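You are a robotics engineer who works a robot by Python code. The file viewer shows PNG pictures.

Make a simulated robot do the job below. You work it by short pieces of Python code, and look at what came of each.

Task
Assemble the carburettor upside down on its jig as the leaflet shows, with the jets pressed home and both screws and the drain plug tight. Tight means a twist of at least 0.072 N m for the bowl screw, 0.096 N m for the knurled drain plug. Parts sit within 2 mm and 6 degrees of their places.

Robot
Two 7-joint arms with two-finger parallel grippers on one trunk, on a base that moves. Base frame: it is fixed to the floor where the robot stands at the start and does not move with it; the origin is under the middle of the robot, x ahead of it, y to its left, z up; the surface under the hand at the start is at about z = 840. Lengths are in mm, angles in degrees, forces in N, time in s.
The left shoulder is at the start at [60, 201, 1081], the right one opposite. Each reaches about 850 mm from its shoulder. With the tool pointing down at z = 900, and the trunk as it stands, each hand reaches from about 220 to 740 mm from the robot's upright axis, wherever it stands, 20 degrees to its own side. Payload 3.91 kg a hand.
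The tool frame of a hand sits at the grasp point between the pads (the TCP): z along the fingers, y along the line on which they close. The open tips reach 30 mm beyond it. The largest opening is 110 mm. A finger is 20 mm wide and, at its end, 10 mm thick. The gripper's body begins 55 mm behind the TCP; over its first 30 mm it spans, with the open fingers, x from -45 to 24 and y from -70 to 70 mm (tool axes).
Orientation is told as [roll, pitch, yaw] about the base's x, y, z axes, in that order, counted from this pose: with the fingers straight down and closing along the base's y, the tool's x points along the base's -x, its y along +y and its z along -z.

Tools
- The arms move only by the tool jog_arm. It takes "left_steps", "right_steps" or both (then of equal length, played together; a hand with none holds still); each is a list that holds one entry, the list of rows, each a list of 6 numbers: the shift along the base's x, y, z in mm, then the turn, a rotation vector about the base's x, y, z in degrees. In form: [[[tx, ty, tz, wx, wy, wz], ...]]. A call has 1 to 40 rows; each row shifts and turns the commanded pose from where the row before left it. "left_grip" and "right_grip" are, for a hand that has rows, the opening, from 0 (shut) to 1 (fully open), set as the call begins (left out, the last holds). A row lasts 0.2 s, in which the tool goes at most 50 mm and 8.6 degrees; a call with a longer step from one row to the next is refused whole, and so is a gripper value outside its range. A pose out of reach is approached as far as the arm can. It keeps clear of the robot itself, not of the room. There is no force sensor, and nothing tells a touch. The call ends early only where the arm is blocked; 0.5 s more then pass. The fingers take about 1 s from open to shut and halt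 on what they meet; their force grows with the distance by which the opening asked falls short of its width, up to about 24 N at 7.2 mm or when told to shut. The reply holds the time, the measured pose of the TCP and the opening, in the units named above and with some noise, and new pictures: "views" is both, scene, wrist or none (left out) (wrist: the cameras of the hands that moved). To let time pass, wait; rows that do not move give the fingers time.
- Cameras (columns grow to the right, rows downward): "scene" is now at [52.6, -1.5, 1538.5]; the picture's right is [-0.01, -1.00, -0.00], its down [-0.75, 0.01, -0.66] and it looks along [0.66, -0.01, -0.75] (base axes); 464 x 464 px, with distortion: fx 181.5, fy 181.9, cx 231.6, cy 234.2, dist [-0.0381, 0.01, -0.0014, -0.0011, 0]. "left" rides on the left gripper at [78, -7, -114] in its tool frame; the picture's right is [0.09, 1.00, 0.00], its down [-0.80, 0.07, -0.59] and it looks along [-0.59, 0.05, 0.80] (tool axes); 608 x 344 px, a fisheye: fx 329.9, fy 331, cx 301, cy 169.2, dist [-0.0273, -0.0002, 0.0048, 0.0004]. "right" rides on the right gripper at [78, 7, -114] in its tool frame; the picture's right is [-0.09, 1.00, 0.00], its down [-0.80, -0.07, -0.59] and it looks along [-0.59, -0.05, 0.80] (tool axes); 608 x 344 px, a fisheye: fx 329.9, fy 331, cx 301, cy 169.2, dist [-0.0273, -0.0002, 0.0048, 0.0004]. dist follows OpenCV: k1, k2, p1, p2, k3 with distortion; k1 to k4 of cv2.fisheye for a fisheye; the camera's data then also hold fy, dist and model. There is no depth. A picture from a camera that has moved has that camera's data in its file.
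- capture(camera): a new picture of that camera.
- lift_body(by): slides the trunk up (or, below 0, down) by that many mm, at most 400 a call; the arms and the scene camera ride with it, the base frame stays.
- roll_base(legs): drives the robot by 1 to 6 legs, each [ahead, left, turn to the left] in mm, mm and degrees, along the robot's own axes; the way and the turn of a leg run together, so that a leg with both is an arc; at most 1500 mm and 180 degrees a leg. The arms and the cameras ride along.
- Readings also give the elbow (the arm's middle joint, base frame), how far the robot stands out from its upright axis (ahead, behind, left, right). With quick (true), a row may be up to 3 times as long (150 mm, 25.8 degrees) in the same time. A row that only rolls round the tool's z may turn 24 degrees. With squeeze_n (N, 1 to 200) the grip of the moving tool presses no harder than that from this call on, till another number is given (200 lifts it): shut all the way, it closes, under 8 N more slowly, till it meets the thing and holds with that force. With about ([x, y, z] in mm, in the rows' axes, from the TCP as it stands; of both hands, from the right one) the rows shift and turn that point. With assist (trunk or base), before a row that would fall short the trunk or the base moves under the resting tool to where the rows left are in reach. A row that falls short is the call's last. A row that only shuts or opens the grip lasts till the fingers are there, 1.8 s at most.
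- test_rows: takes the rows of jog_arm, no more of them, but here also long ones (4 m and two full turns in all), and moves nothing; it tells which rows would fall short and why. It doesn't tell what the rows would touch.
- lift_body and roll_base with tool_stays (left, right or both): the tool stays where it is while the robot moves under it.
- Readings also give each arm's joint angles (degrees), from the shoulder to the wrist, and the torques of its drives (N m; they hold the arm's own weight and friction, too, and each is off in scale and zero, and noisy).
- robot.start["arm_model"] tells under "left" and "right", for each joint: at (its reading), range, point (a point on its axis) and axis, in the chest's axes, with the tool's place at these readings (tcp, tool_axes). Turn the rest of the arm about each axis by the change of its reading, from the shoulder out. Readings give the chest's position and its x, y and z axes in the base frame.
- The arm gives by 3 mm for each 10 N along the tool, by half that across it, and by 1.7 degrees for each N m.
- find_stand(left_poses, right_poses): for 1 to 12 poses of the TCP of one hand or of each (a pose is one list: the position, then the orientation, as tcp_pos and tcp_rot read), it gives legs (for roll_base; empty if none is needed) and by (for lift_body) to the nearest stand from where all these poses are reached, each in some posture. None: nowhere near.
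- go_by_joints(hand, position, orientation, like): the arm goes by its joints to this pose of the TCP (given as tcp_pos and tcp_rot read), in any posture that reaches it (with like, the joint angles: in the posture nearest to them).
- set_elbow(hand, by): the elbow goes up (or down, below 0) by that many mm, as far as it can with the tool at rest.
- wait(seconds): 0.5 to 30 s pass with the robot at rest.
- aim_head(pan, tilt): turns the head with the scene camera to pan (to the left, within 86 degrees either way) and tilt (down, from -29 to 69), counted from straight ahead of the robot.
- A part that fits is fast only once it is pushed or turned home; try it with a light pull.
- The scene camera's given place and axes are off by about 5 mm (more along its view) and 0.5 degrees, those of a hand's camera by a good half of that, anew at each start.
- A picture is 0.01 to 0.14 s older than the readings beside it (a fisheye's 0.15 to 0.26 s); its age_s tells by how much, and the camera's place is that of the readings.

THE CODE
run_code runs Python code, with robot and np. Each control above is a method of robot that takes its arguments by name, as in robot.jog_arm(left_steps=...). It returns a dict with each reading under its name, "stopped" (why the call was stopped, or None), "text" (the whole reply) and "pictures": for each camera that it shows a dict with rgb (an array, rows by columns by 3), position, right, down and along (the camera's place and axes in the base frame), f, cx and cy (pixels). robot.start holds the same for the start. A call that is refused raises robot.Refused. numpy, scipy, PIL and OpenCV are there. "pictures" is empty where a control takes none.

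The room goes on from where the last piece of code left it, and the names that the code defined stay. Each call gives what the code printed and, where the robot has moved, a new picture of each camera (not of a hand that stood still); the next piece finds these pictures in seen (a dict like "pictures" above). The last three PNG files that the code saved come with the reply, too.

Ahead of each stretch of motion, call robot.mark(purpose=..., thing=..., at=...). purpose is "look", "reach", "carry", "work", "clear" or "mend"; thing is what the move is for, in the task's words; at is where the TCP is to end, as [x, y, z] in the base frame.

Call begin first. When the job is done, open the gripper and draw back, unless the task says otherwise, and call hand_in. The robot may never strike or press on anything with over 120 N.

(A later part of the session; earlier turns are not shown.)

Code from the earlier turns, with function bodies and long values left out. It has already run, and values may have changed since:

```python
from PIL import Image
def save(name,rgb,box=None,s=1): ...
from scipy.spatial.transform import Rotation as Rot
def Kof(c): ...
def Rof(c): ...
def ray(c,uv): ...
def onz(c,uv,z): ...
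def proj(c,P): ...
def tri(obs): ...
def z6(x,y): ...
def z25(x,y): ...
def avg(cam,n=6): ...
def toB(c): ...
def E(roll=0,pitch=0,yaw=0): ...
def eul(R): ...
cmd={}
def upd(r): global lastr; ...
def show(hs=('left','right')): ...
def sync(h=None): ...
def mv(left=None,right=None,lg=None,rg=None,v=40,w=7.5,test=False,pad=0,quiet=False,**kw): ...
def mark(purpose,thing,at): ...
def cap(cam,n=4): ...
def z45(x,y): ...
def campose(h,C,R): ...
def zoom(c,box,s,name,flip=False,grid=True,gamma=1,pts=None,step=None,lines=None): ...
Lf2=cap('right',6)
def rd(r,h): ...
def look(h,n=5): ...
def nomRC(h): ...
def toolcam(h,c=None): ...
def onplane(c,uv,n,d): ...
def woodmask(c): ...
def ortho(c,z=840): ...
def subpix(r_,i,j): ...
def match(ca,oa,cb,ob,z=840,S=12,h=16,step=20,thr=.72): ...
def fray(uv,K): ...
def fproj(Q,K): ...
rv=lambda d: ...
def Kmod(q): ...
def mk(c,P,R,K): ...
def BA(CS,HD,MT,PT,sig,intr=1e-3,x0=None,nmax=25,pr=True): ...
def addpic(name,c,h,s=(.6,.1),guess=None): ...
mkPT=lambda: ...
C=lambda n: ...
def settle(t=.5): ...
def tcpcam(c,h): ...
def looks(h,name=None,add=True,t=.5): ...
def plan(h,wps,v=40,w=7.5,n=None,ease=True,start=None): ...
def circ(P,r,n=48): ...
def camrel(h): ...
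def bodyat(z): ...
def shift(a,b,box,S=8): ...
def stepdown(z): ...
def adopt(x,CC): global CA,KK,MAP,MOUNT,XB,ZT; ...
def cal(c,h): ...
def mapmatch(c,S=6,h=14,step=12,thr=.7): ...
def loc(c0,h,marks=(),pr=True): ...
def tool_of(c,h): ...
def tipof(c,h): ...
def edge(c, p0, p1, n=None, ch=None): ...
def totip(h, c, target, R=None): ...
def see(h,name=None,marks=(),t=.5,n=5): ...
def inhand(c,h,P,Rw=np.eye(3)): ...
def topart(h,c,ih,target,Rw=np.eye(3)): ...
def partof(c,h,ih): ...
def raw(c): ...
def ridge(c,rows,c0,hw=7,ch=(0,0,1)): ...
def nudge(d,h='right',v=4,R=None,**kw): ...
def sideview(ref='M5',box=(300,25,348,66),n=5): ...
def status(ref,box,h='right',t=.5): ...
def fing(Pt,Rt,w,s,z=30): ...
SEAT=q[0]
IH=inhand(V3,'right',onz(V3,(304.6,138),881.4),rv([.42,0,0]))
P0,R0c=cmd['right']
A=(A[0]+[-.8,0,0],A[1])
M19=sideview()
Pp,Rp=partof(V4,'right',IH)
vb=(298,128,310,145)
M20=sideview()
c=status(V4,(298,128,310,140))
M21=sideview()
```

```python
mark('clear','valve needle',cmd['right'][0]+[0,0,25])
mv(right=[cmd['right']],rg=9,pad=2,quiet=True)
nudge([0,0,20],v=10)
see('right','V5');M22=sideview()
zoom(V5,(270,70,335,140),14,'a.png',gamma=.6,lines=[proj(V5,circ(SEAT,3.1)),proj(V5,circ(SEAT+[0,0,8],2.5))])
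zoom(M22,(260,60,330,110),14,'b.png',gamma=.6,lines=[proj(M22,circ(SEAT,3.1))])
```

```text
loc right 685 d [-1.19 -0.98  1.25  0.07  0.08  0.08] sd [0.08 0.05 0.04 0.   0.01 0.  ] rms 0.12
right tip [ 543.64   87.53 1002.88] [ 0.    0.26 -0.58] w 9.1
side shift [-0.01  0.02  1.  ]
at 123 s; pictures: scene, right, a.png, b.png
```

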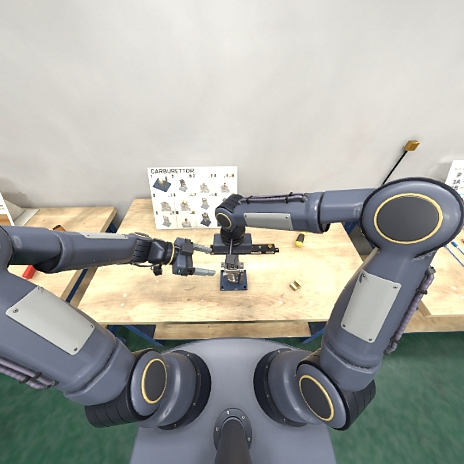

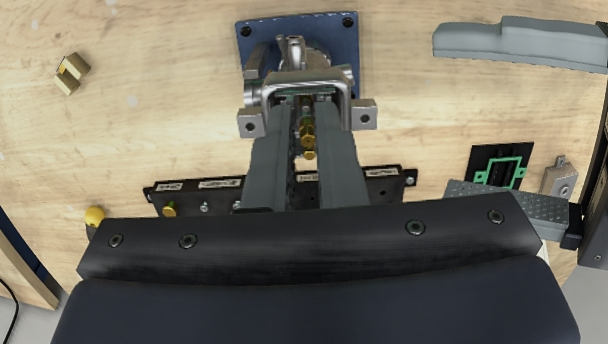

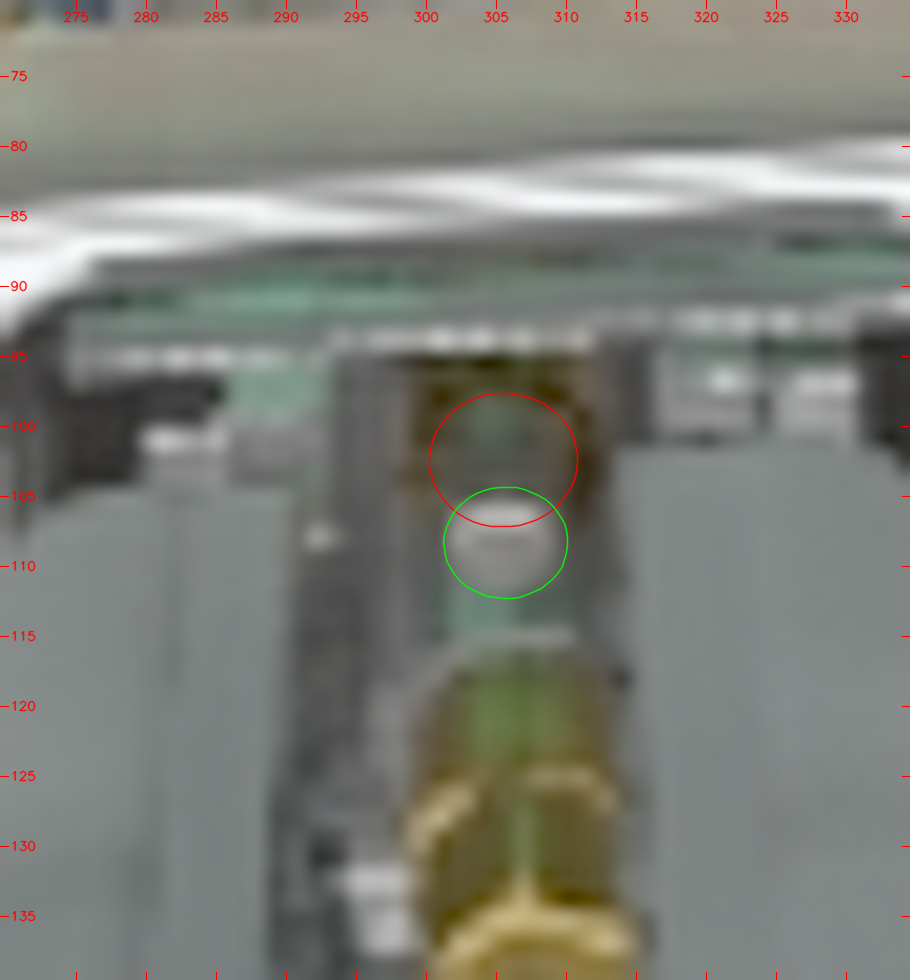

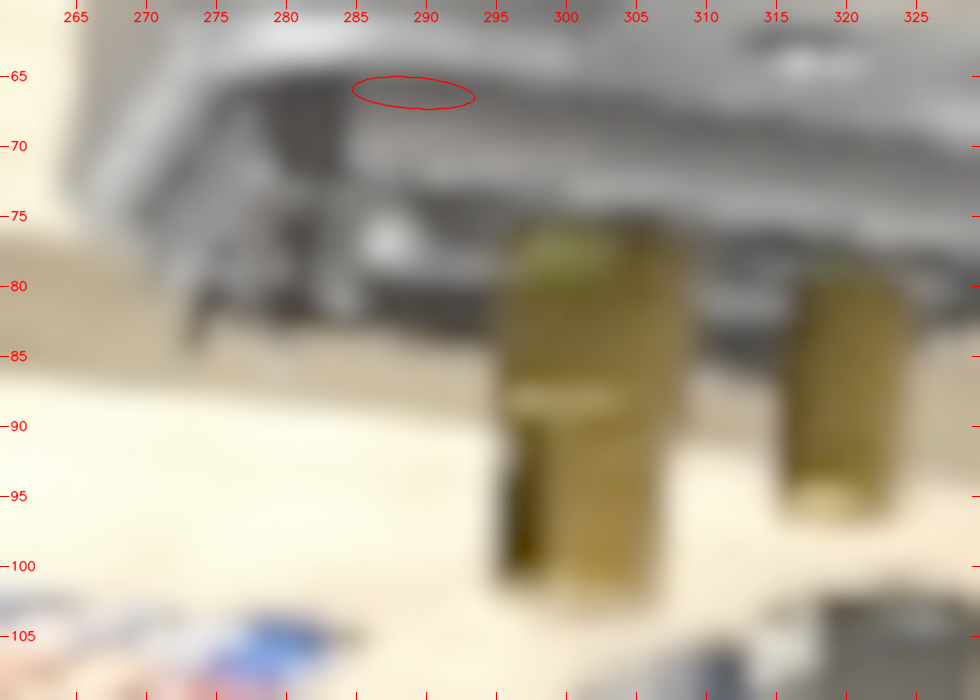

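```python
a=zoom(Q6,(35,0,100,60),11,None);b=zoom(C('R2'),(258,35,323,95),11,None)
Image.fromarray(np.hstack([a,b])).save('a.png')
a=zoom(C('J2'),(205,85,260,130),12,None);b=zoom(V5,(45,48,100,98),12,None)[:540]
Image.fromarray(np.hstack([a,b])).save('b.png')
zoom(Lf2,(325,10,430,125),9,'c.png',flip=True)
```

```text
at 123 s; pictures: a.png, b.png, c.png
```

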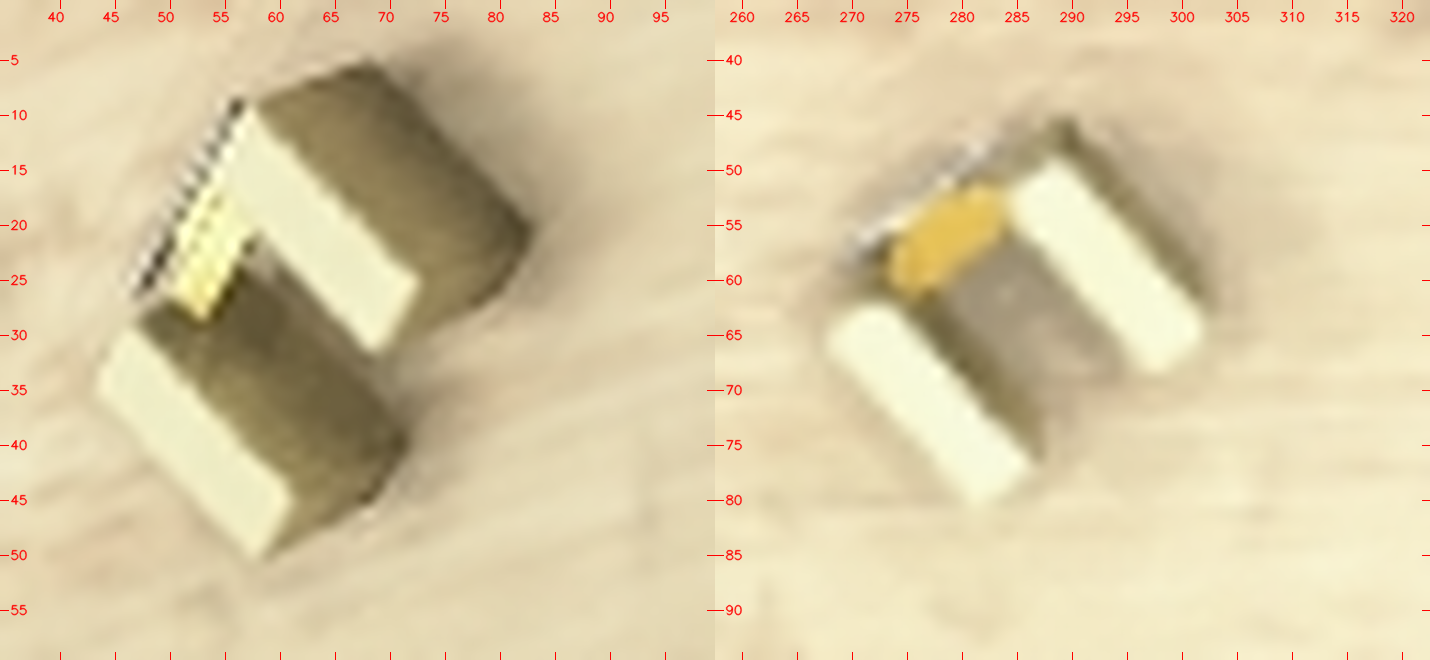

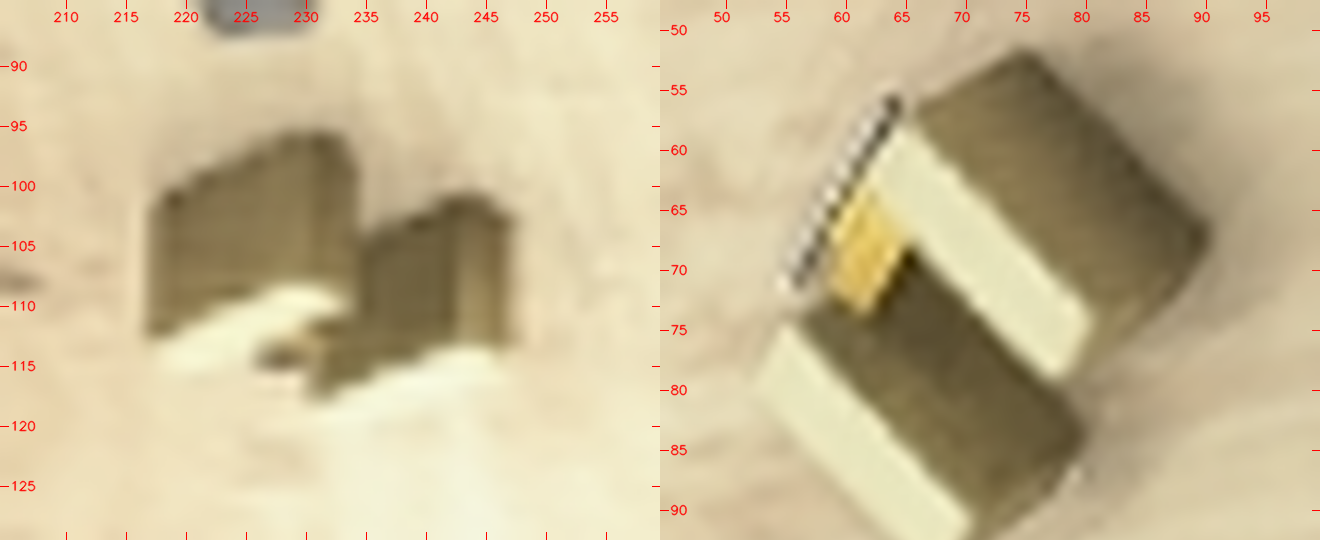

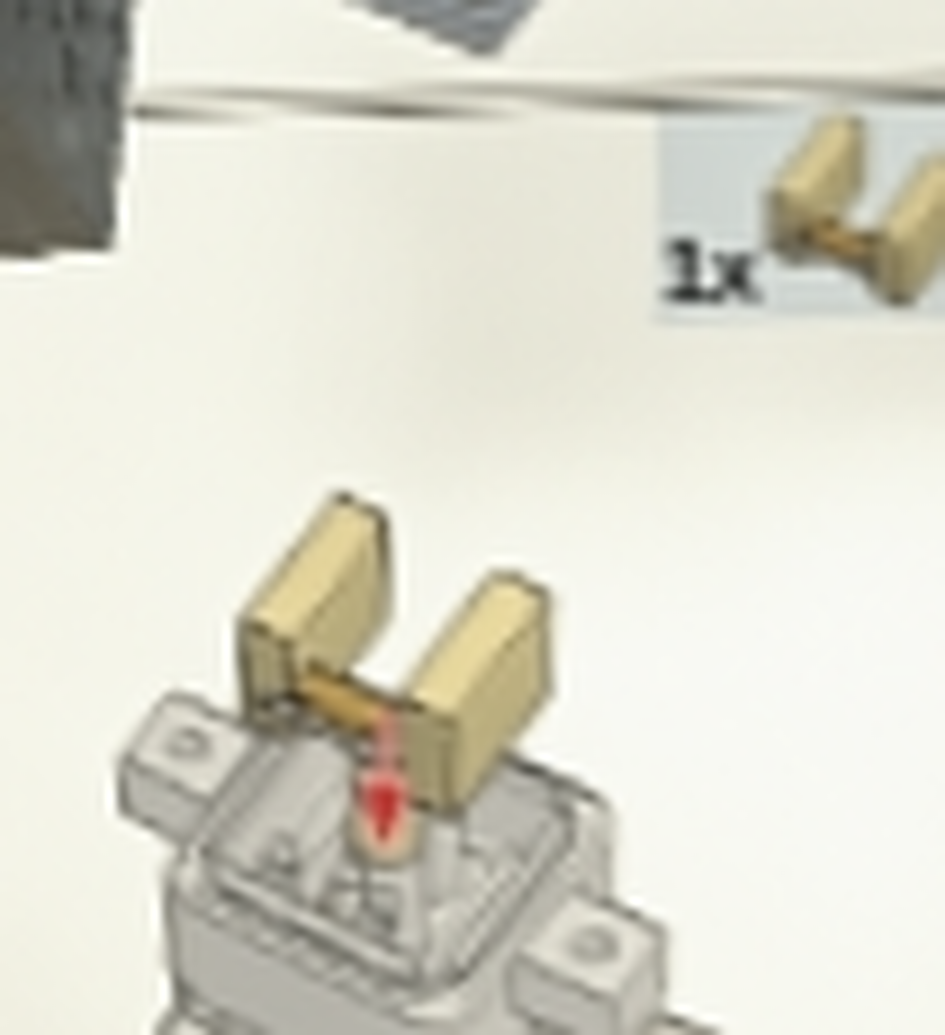

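```python
r2=C('R2');j2=C('J2')
FL=dict(Ano=[(Q6,(57.8,8.7)),(r2,(288.5,48.7)),(V5,(65.3,57)),(j2,(216.7,113))],Afo=[(Q6,(72.8,24.8)),(r2,(302.3,63.7)),(V5,(80.7,73.5)),(j2,(229.5,108.3))],Afi=[(Q6,(68.7,32)),(r2,(297,68.8)),(V5,(77.7,79.7))],
Bni=[(Q6,(46.7,28.7)),(r2,(273,61.8)),(V5,(55.5,74))],Bno=[(Q6,(43,35)),(r2,(267.5,65.5)),(V5,(52.3,79.7))],Bfi=[(Q6,(61.3,44.3)),(r2,(286.5,76.7))],Bfo=[(Q6,(58,50.7)),(r2,(281.3,80.7))],
pinB=[(Q6,(47,26)),(r2,(269.5,57.3)),(V5,(55.5,71.7))],tab=[(Q6,(53,28.7)),(r2,(276,62)),(V5,(61.5,73.7))])
FP={}
for k,o in FL.items(): q=tri(o);FP[k]=q[0];print(k,q)
fc=(FP['Ano']+FP['Afo']+FP['Bno']+FP['Bfo'])/4
d=(FP['Afo']-FP['Ano']+FP['Bfo']-FP['Bno'])/2;e=(FP['Ano']+FP['Afo']-FP['Bno']-FP['Bfo'])/2
print(fc,np.linalg.norm(d),np.linalg.norm(e),np.degrees(np.arctan2(d[1],d[0])),np.degrees(np.arctan2(e[1],e[0]))-90)
fy=33.
for k in FP: print(k,rv([0,0,-fy])@(FP[k]-fc))
```

```text
Ano (array([ 505.6 , -158.19,  860.96]), [[-0.2, 0.1], [0.1, -0.0], [0.1, -0.1], [0.1, -0.0]])
Afo (array([ 528.53, -143.11,  862.08]), [[-0.4, 0.1], [-0.0, 0.6], [0.0, -0.0], [-0.5, -0.4]])
Afi (array([ 534.12, -150.57,  861.87]), [[0.2, -0.0], [0.0, 0.1], [-0.1, -0.0]])
Bni (array([ 520.33, -180.16,  862.23]), [[-0.0, -0.2], [-0.0, -0.2], [0.1, 0.4]])
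Bno (array([ 524.92, -188.04,  862.45]), [[0.1, -0.3], [-0.1, 0.2], [-0.0, 0.1]])
Bfi (array([ 543.35, -165.43,  862.42]), [[0.0, -0.0], [-0.0, 0.0]])
Bfo (array([ 548.41, -173.01,  862.26]), [[0.0, -0.2], [-0.0, 0.1]])
pinB (array([ 517.44, -184.99,  855.31]), [[0.0, -0.3], [-0.1, 1.1], [0.0, -1.0]])
tab (array([ 523.42, -177.13,  855.45]), [[-0.0, -0.2], [-0.0, -0.0], [0.1, 0.2]])
[ 526.87 -165.59  861.94] 27.672675685541176 35.73573955489517 32.965974485210225 33.2614041716553
Ano [-13.81  17.78  -0.98]
Afo [13.64 17.94  0.14]
Afi [14.27  8.65 -0.07]
Bni [-13.42  -8.66   0.29]
Bno [-13.86 -17.77   0.51]
Bfi [13.92 -8.84  0.48]
Bfo [ 14.03 -17.96   0.33]
pinB [-18.48 -11.14  -6.63]
tab [-9.17 -7.8  -6.49]
at 123 s; pictures: none, as the robot has not moved
```

```python
Rf=E(0,0,33.1);fx=rv([0,0,33.1])[:,0]
A=totip('right',V5,fc-1*fx+[0,0,22],Rf)
mark('reach','float',A[0]-[0,0,27])
P0,R0c=cmd['right']
mv(right=[(P0+[-3,-70,0],E(0,0,8)),(A[0]+[0,25,50],E(0,0,29)),A],rg=48,v=35,quiet=True)
see('right','F1')
zoom(F1,(255,55,355,145),11,'a.png',pts=proj(F1,list(FP.values())))
```

```text
loc right 299 d [ 1.45  1.86 -0.03  0.01 -0.04 -0.01] sd [0.1  0.08 0.06 0.02 0.03 0.01] rms 0.12
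right tip [ 525.06 -162.87  882.89] [-0.11 -0.32 33.22] w 48.5
at 126 s; pictures: scene, right, a.png
```

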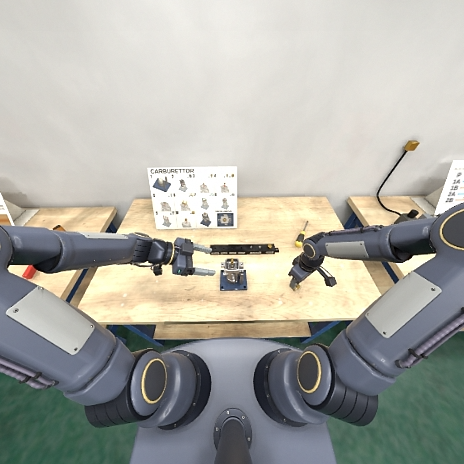

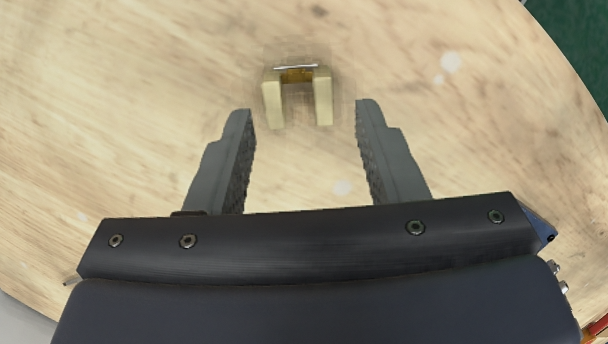

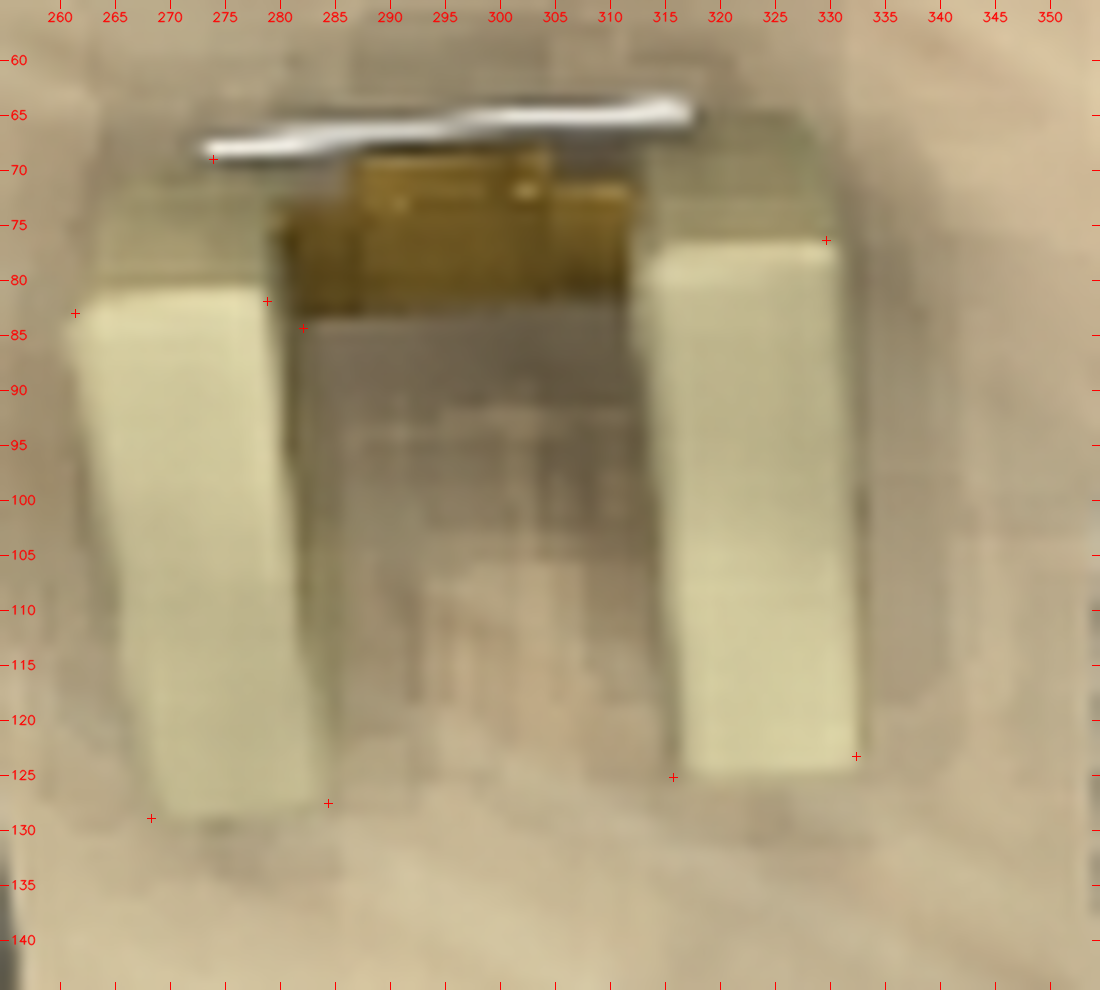

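```python
q=tri([(F1,(272.7,68.2)),(Q6,(47,26)),(V5,(55.5,71.7))]);print(q);pB=q[0]
pA=onz(F1,(317.3,64.7),pB[2]);print(pA)
cs=onz(F1,[(261,81.5),(330.3,76.5),(332.8,124.5),(268.7,129.3)],862.0);print(cs);fc=cs.mean(0)
d=(cs[2]-cs[1]+cs[3]-cs[0])/2;e=(cs[1]+cs[2]-cs[0]-cs[3])/2;print(fc,np.linalg.norm(d),np.linalg.norm(e),np.degrees(np.arctan2(d[1],d[0])),np.degrees(np.arctan2(e[1],e[0]))-90)
fy=33.1
for P in (pA,pB,onz(F1,(297,82.5),855.5)): print(rv([0,0,-fy])@(P-fc))
T_=fc-1*fx+[0,0,-5.7]
mv(right=[totip('right',F1,T_,Rf)],v=10,quiet=True)
see('right','F2');print(T_-tipof(F2,'right'))
```

```text
(array([ 517.97, -185.74,  854.81]), [[-0.4, 0.7], [-0.0, 0.2], [-0.0, -0.6]])
[ 504.74 -165.71  854.81]
[[ 524.41 -188.57  862.  ]
 [ 505.19 -158.13  862.  ]
 [ 529.14 -142.47  862.  ]
 [ 548.65 -172.65  862.  ]]
[ 526.85 -165.45  862.  ] 28.8096776193091 35.962952767946504 33.23532884752047 32.569674812624484
[-18.66  11.86  -7.19]
[-18.52 -12.15  -7.19]
[-9.59  0.23 -6.5 ]
loc right 212 d [ 0.86  1.8  -0.93  0.12 -0.12  0.22] sd [0.11 0.09 0.07 0.02 0.04 0.01] rms 0.12
right tip [ 526.9  -166.95  855.9 ] [ 0.26  0.16 33.22] w 48.5
[-0.89  0.95  0.4 ]
at 127 s; pictures: scene, right
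```

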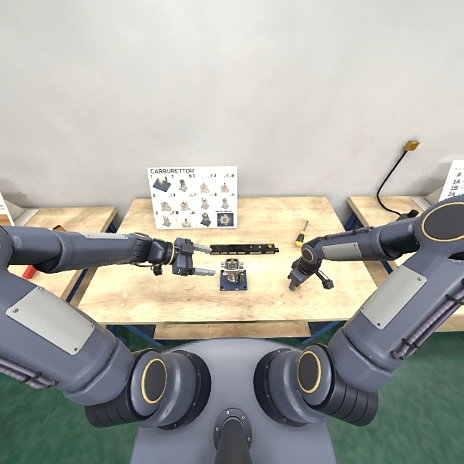

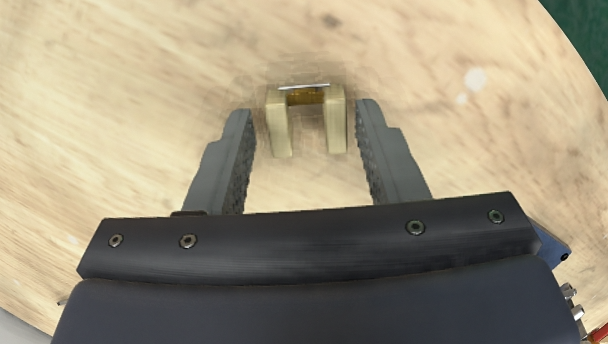

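```python
nudge([-.7,.8,.3],rg=0,pad=4,squeeze_n=12)
see('right','F3')
FB=np.array([[-14.4,-18,0],[-14.4,18,0],[14.4,18,0],[14.4,-18,0],[-14.4,-18,0]]);FPIN=np.array([[-18.6,-12,-7.2],[-18.6,12,-7.2]])
Rfw=rv([0,0,33.1])
zoom(F3,(245,70,365,170),9,'a.png',lines=[proj(F3,fc+FB@Rfw.T),proj(F3,fc+FPIN@Rfw.T)])
```

```text
loc right 223 d [ 1.68  2.76 -1.   -0.03 -0.13  0.12] sd [0.11 0.09 0.07 0.02 0.04 0.01] rms 0.12
right tip [ 526.1  -166.28  856.4 ] [ 0.09 -0.1  33.19] w 37.1
at 129 s; pictures: scene, right, a.png
```

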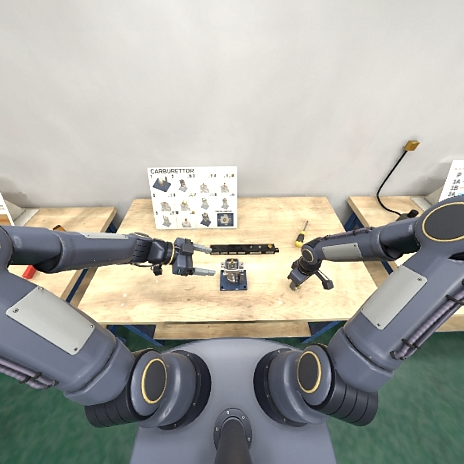

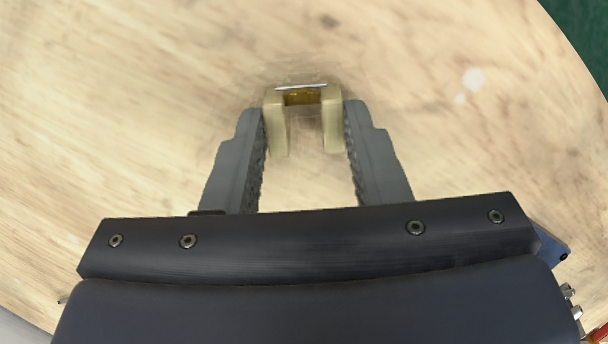

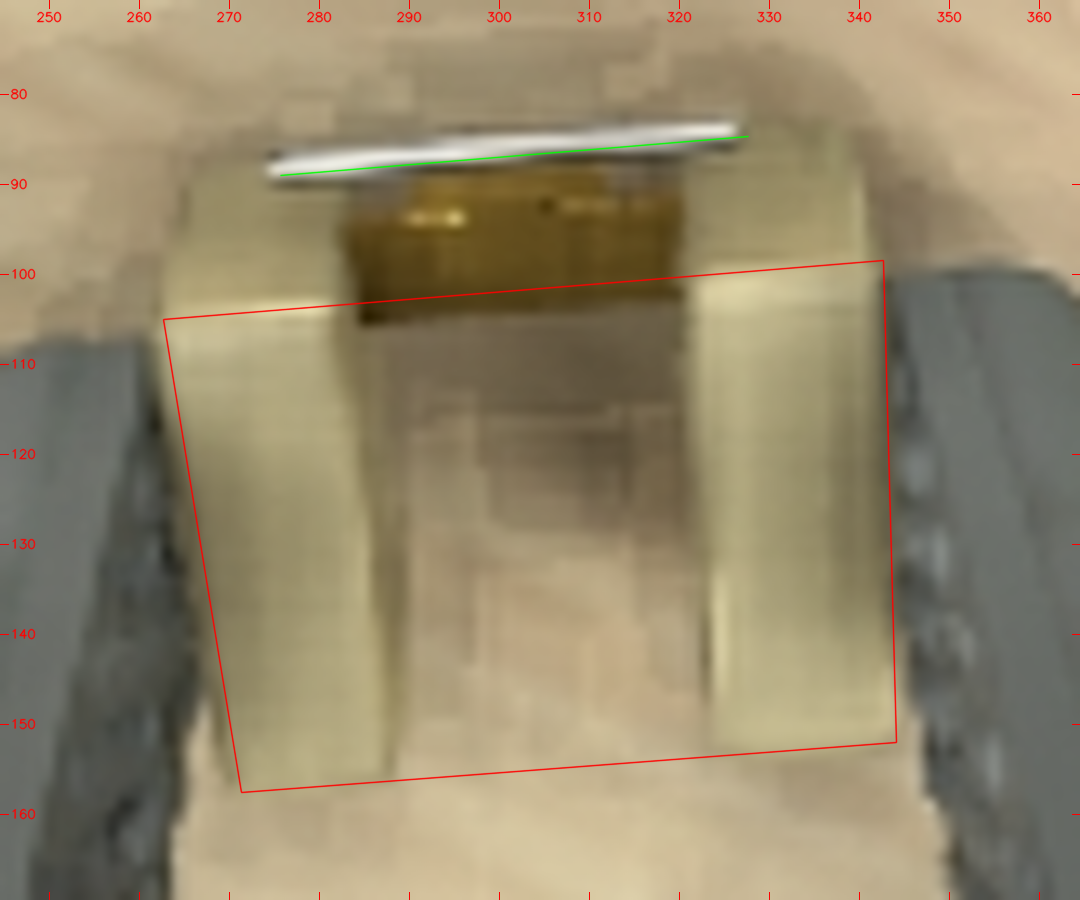

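```python
IH=inhand(F3,'right',fc+Rfw@[-.1,-.5,0],Rfw);print(IH[0])
for uv in [(312,36.5),(312,47),(277.5,39.5),(278.5,49.6)]: print(onz(C('T1'),uv,979.45))
print(tri([(C('T1'),(312,36.5)),(C('N5'),(316.5,65.3))]),tri([(C('T1'),(312,40.3)),(C('N5'),(316.5,69))]))
RBody=rv([0,0,-.87]);FT=np.array([562.9,87.65,983.4])
A=topart('right',F3,IH,FT+[0,0,34],RBody);A2=(A[0]+[0,-1,-13],A[1])
P0,R0c=cmd['right']
mark('carry','float',A[0]-[0,0,34])
mv(right=[(P0+[0,5,40],R0c),(A[0]+[-15,-150,-25],E(0,0,16)),(A[0]+[-3,-50,4],E(0,0,1)),(A[0]+[0,-1,0],A[1])],v=30,quiet=True)
see('right','F4');M23=sideview()
Pp,Rp=partof(F4,'right',IH);print(Pp,FT,np.degrees(Rot.from_matrix(Rp).as_rotvec()))
zoom(F4,(245,45,365,170),8,'a.png',gamma=.8,lines=[proj(F4,Pp+FB@Rp.T),proj(F4,Pp+FPIN@Rp.T),proj(F4,FT+FPIN@RBody.T+[0,0,3])])
zoom(M23,(255,55,345,140),11,'b.png',gamma=.8,lines=[proj(M23,Pp+FB@Rp.T-[0,0,20.3]),proj(M23,Pp+FPIN@Rp.T)])
```

```text
[-0.99 -0.2  24.4 ]
[541.64  96.71 979.45]
[547.01  96.23 979.45]
[541.36  80.07 979.45]
[546.59  79.9  979.45]
(array([540.6 ,  96.73, 983.64]), [[0.2, -0.0], [-0.1, 0.0]]) (array([542.18,  96.55, 984.79]), [[0.2, -0.0], [-0.1, 0.0]])
loc right 738 d [-0.81  1.29  0.18  0.   -0.08 -0.02] sd [0.07 0.05 0.03 0.   0.01 0.  ] rms 0.11
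right tip [ 561.22   85.34 1010.48] [-0.14  0.28 -0.57] w 37.1
side shift [ 0.07 -0.15  1.  ]
[ 562.23   85.13 1016.07] [562.9   87.65 983.4 ] [-0.23  0.39 -0.66]
at 133 s; pictures: scene, right, a.png, b.png
```

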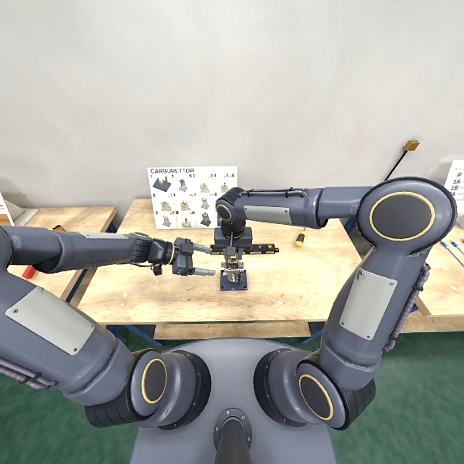

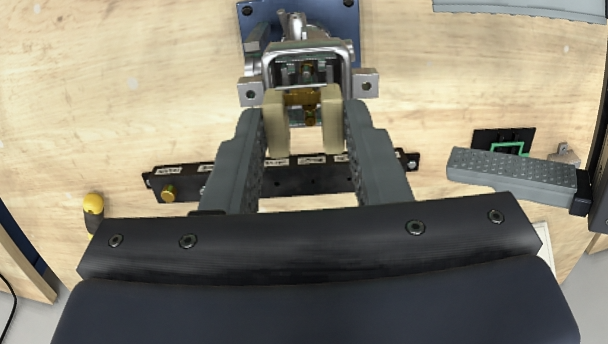

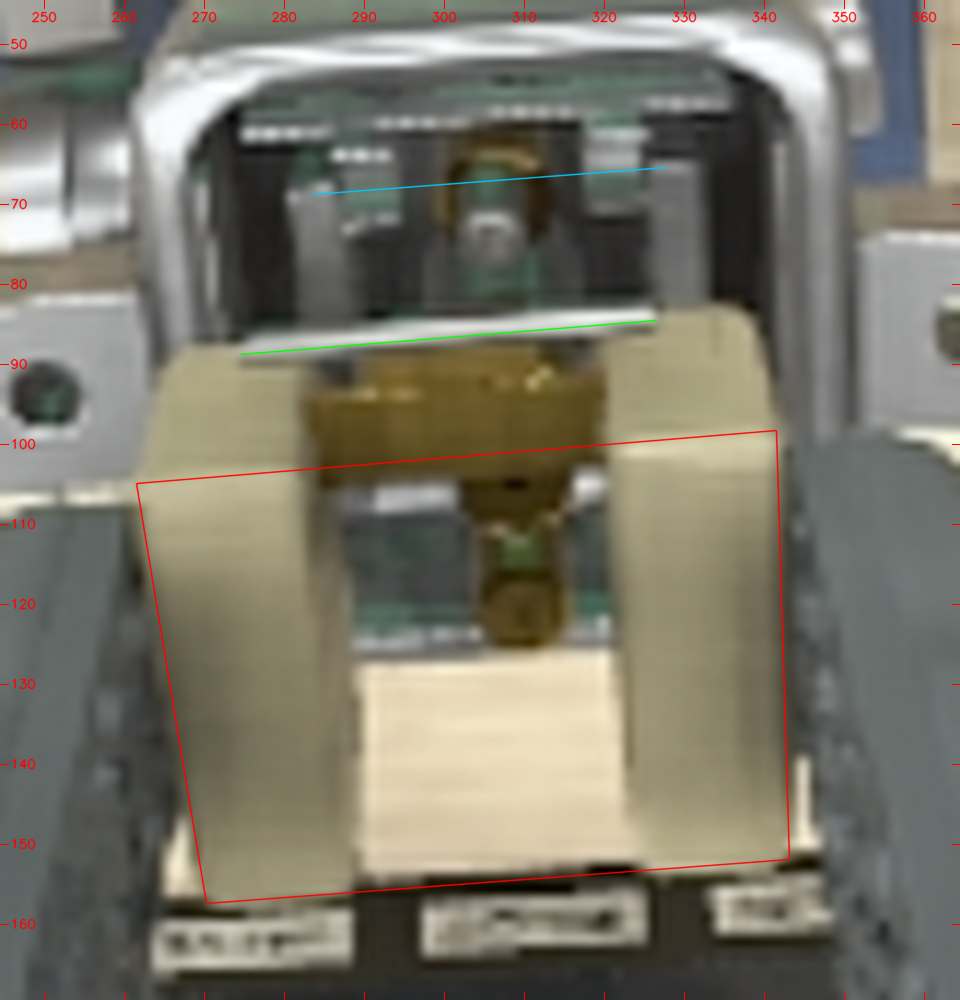

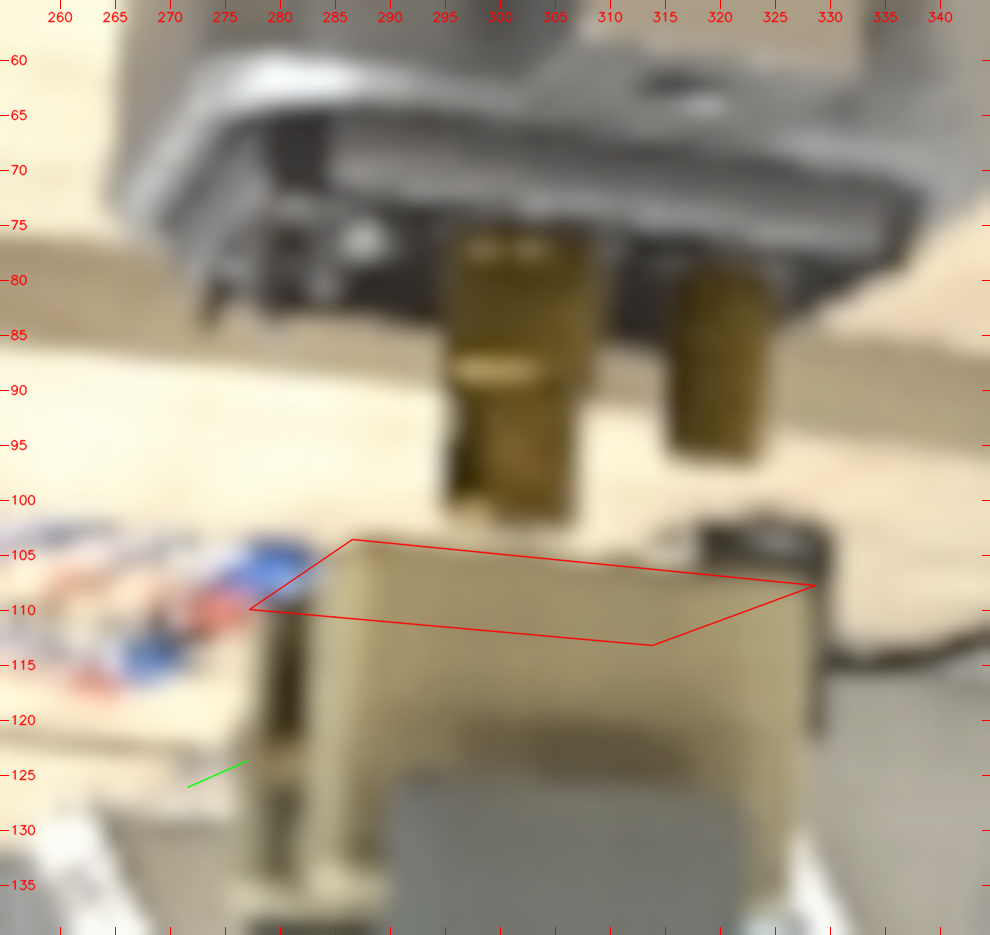

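```python
mv(right=[topart('right',F4,IH,FT+[0,0,28],RBody),topart('right',F4,IH,FT+[0,0,15.5],RBody)],v=6,quiet=True)
see('right','F5');M24=sideview()
Pp,Rp=partof(F5,'right',IH);print(Pp,FT,np.degrees(Rot.from_matrix(Rp).as_rotvec()))
zoom(F5,(245,45,365,170),8,'a.png',gamma=.8,lines=[proj(F5,Pp+FB@Rp.T),proj(F5,Pp+FPIN@Rp.T),proj(F5,FT+FPIN@RBody.T+[0,0,3])])
zoom(M24,(255,55,345,125),11,'b.png',gamma=.8,lines=[proj(M24,Pp+FB@Rp.T-[0,0,20.3]),proj(M24,Pp+FPIN@Rp.T)])
```

```text
loc right 697 d [ 1.15  0.68 -0.14 -0.04 -0.06  0.12] sd [0.07 0.05 0.03 0.   0.01 0.  ] rms 0.11
right tip [562.59  87.84 994.13] [ 0.23 -0.09 -0.97] w 37.1
side shift [ 0.04 -0.13  0.99]
[563.56  87.59 999.72] [562.9   87.65 983.4 ] [ 0.14  0.02 -1.06]
at 134 s; pictures: scene, right, a.png, b.png
```

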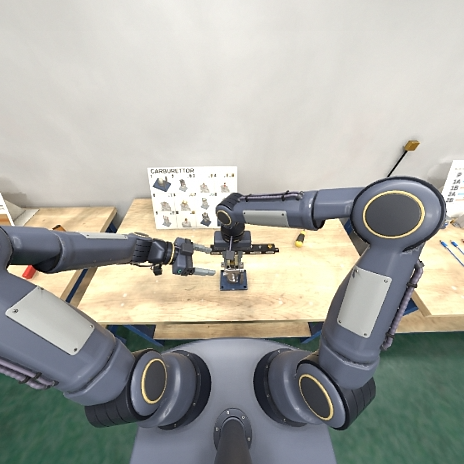

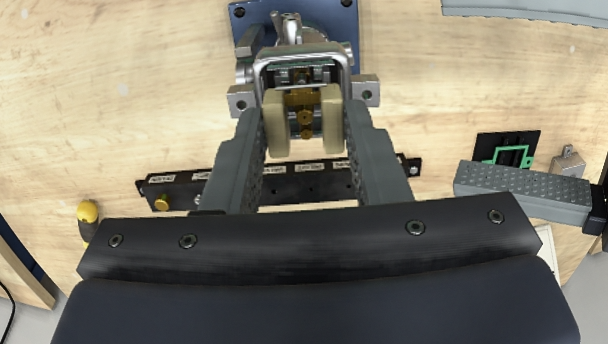

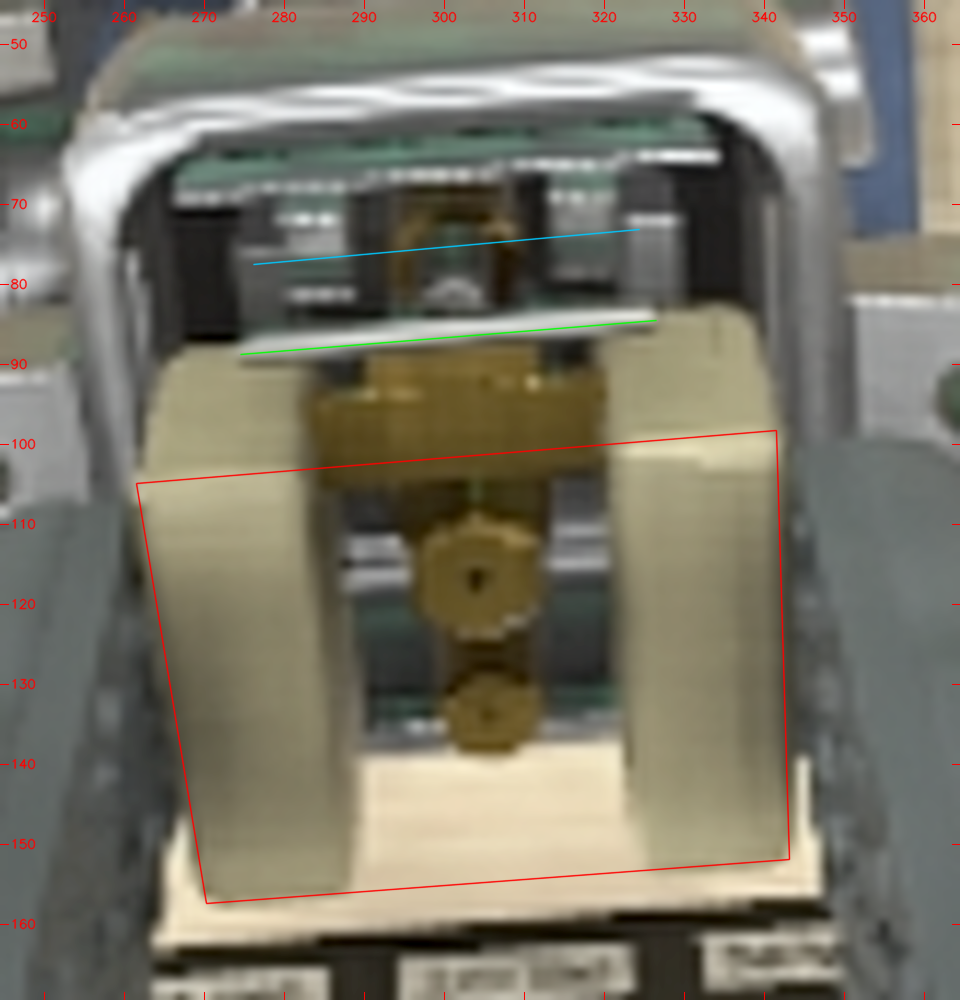

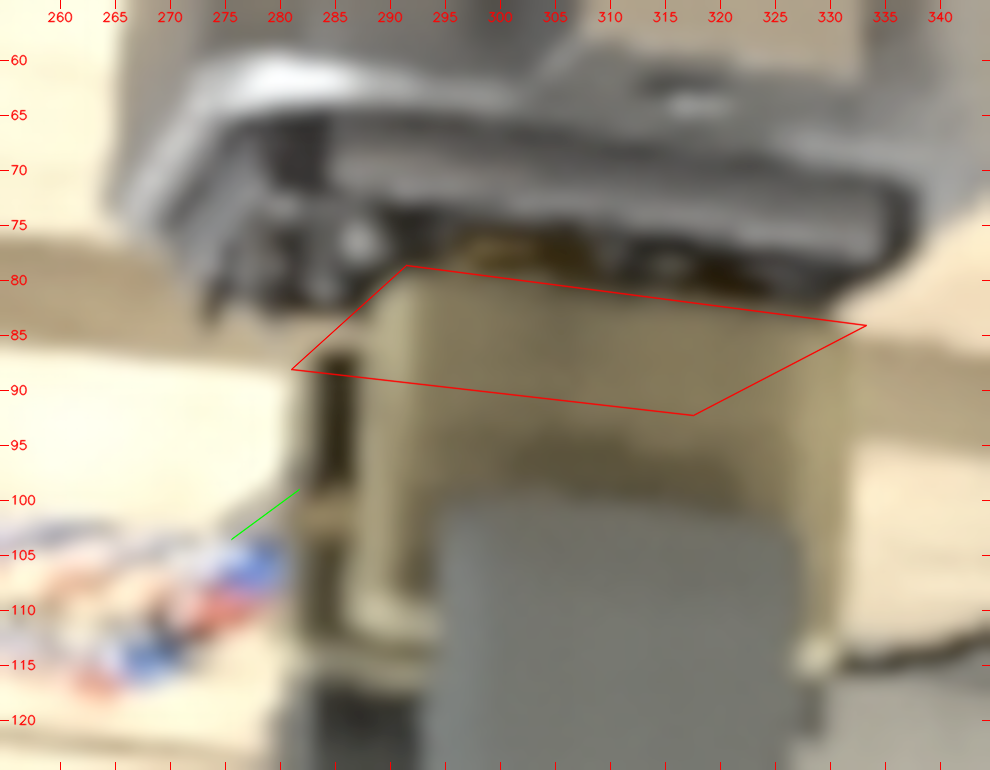

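```python
fb=(268,80,335,110)
nudge([-.4,0,-11],v=4);c=status(F5,fb);M25=sideview()
Pp,Rp=partof(c,'right',IH);print(Pp,FT)
zoom(c,(255,60,355,130),11,'a.png',gamma=.8,lines=[proj(c,Pp+FPIN@Rp.T),proj(c,FT+FPIN@RBody.T+[0,0,3])])
zoom(M25,(255,55,345,115),11,'b.png',gamma=.7,lines=[proj(M25,Pp+FPIN@Rp.T)])
```

```text
tip [562.7   88.02 983.23] [ 0.24 -0.08 -0.98] cmd-true [ 0.83 -3.18 -1.35] slip [-0.2   0.11  0.93] w 37.1 tau [-5.38, -10.99, 3.46, -4.4, 0.16, 0.0, 0.02]
side shift [-0.03 -0.21  0.98]
[563.67  87.77 988.82] [562.9   87.65 983.4 ]
at 136 s; pictures: scene, right, a.png, b.png
```

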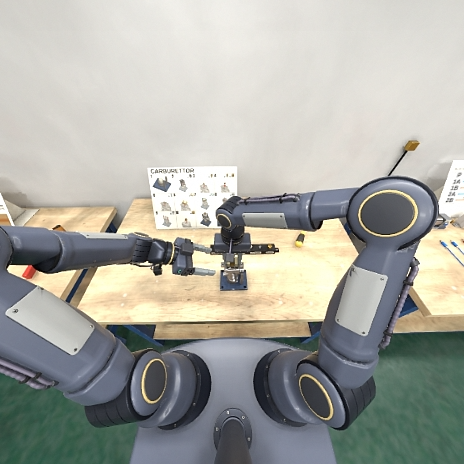

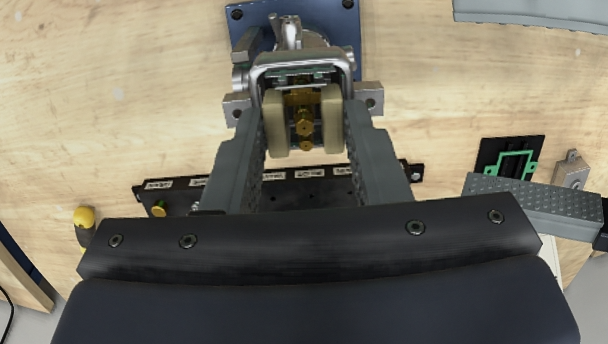

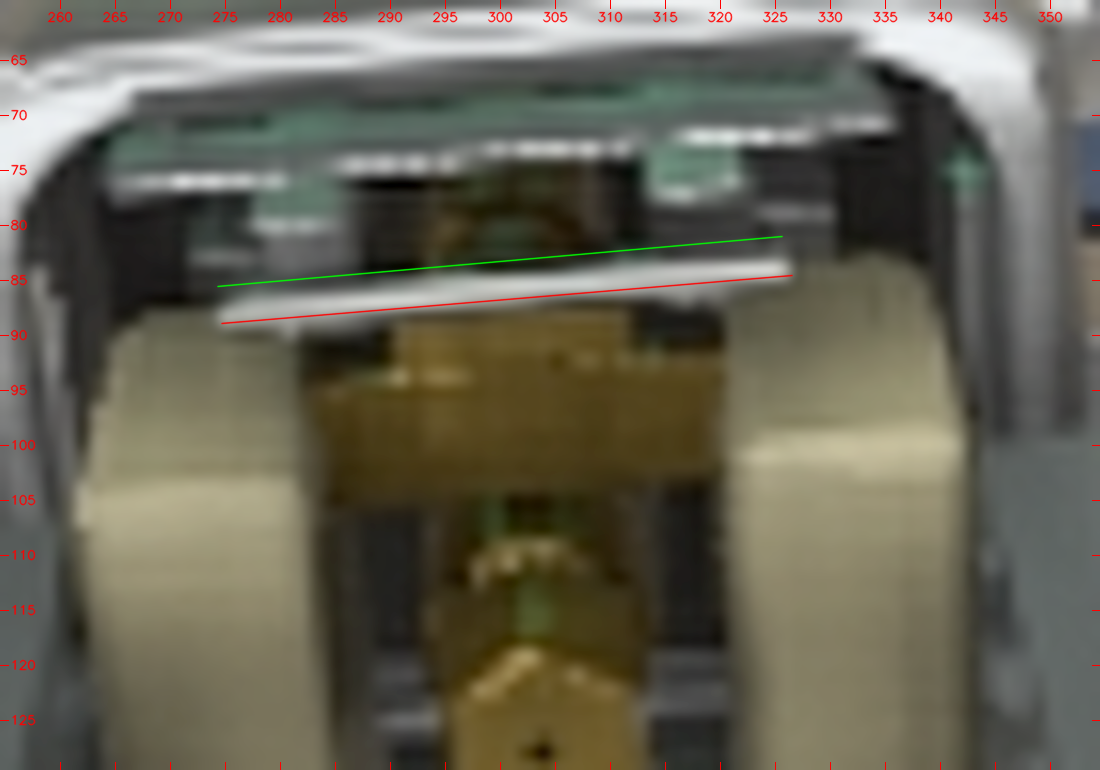

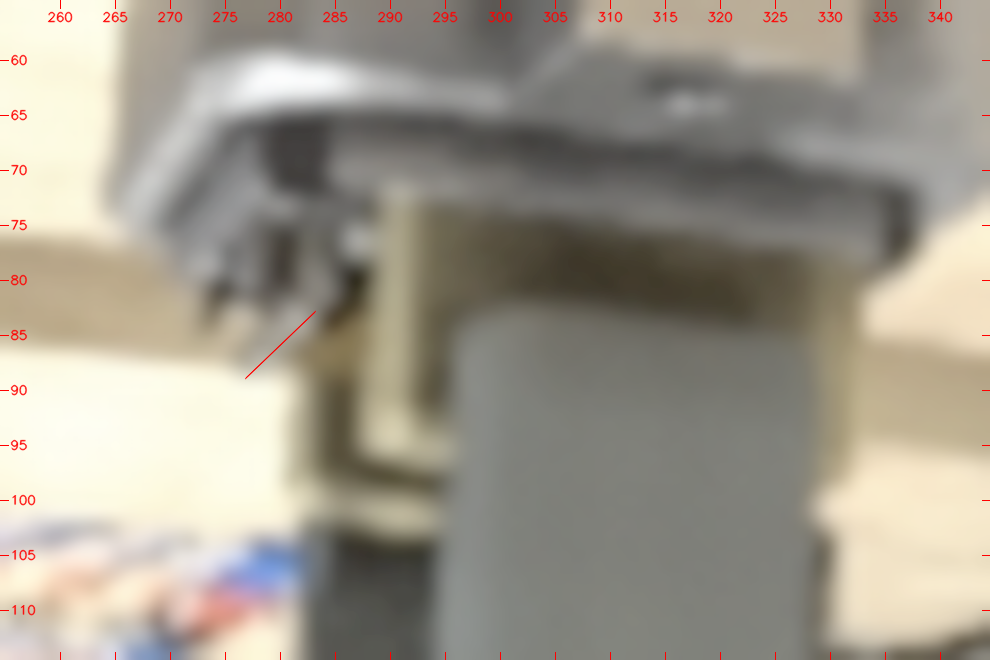

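```python
nudge([-.6,-.1,-6.3],v=2);c=status(F5,fb);M26=sideview()
Pp,Rp=partof(c,'right',IH);print(Pp,FT)
zoom(c,(255,60,355,130),11,'a.png',gamma=.8)
zoom(M26,(255,55,345,115),11,'b.png',gamma=.7,lines=[proj(M26,Pp+FPIN@Rp.T)])
```

```text
tip [561.38  87.76 978.25] [ 0.17 -0.08 -0.98] cmd-true [ 1.55 -3.06 -2.67] slip [-0.3   0.27  0.78] w 37.1 tau [-4.77, -10.35, 3.23, -4.37, 0.06, -0.19, 0.01]
side shift [ 0.19 -0.21  0.98]
[562.36  87.52 983.84] [562.9   87.65 983.4 ]
at 137 s; pictures: scene, right, a.png, b.png
```

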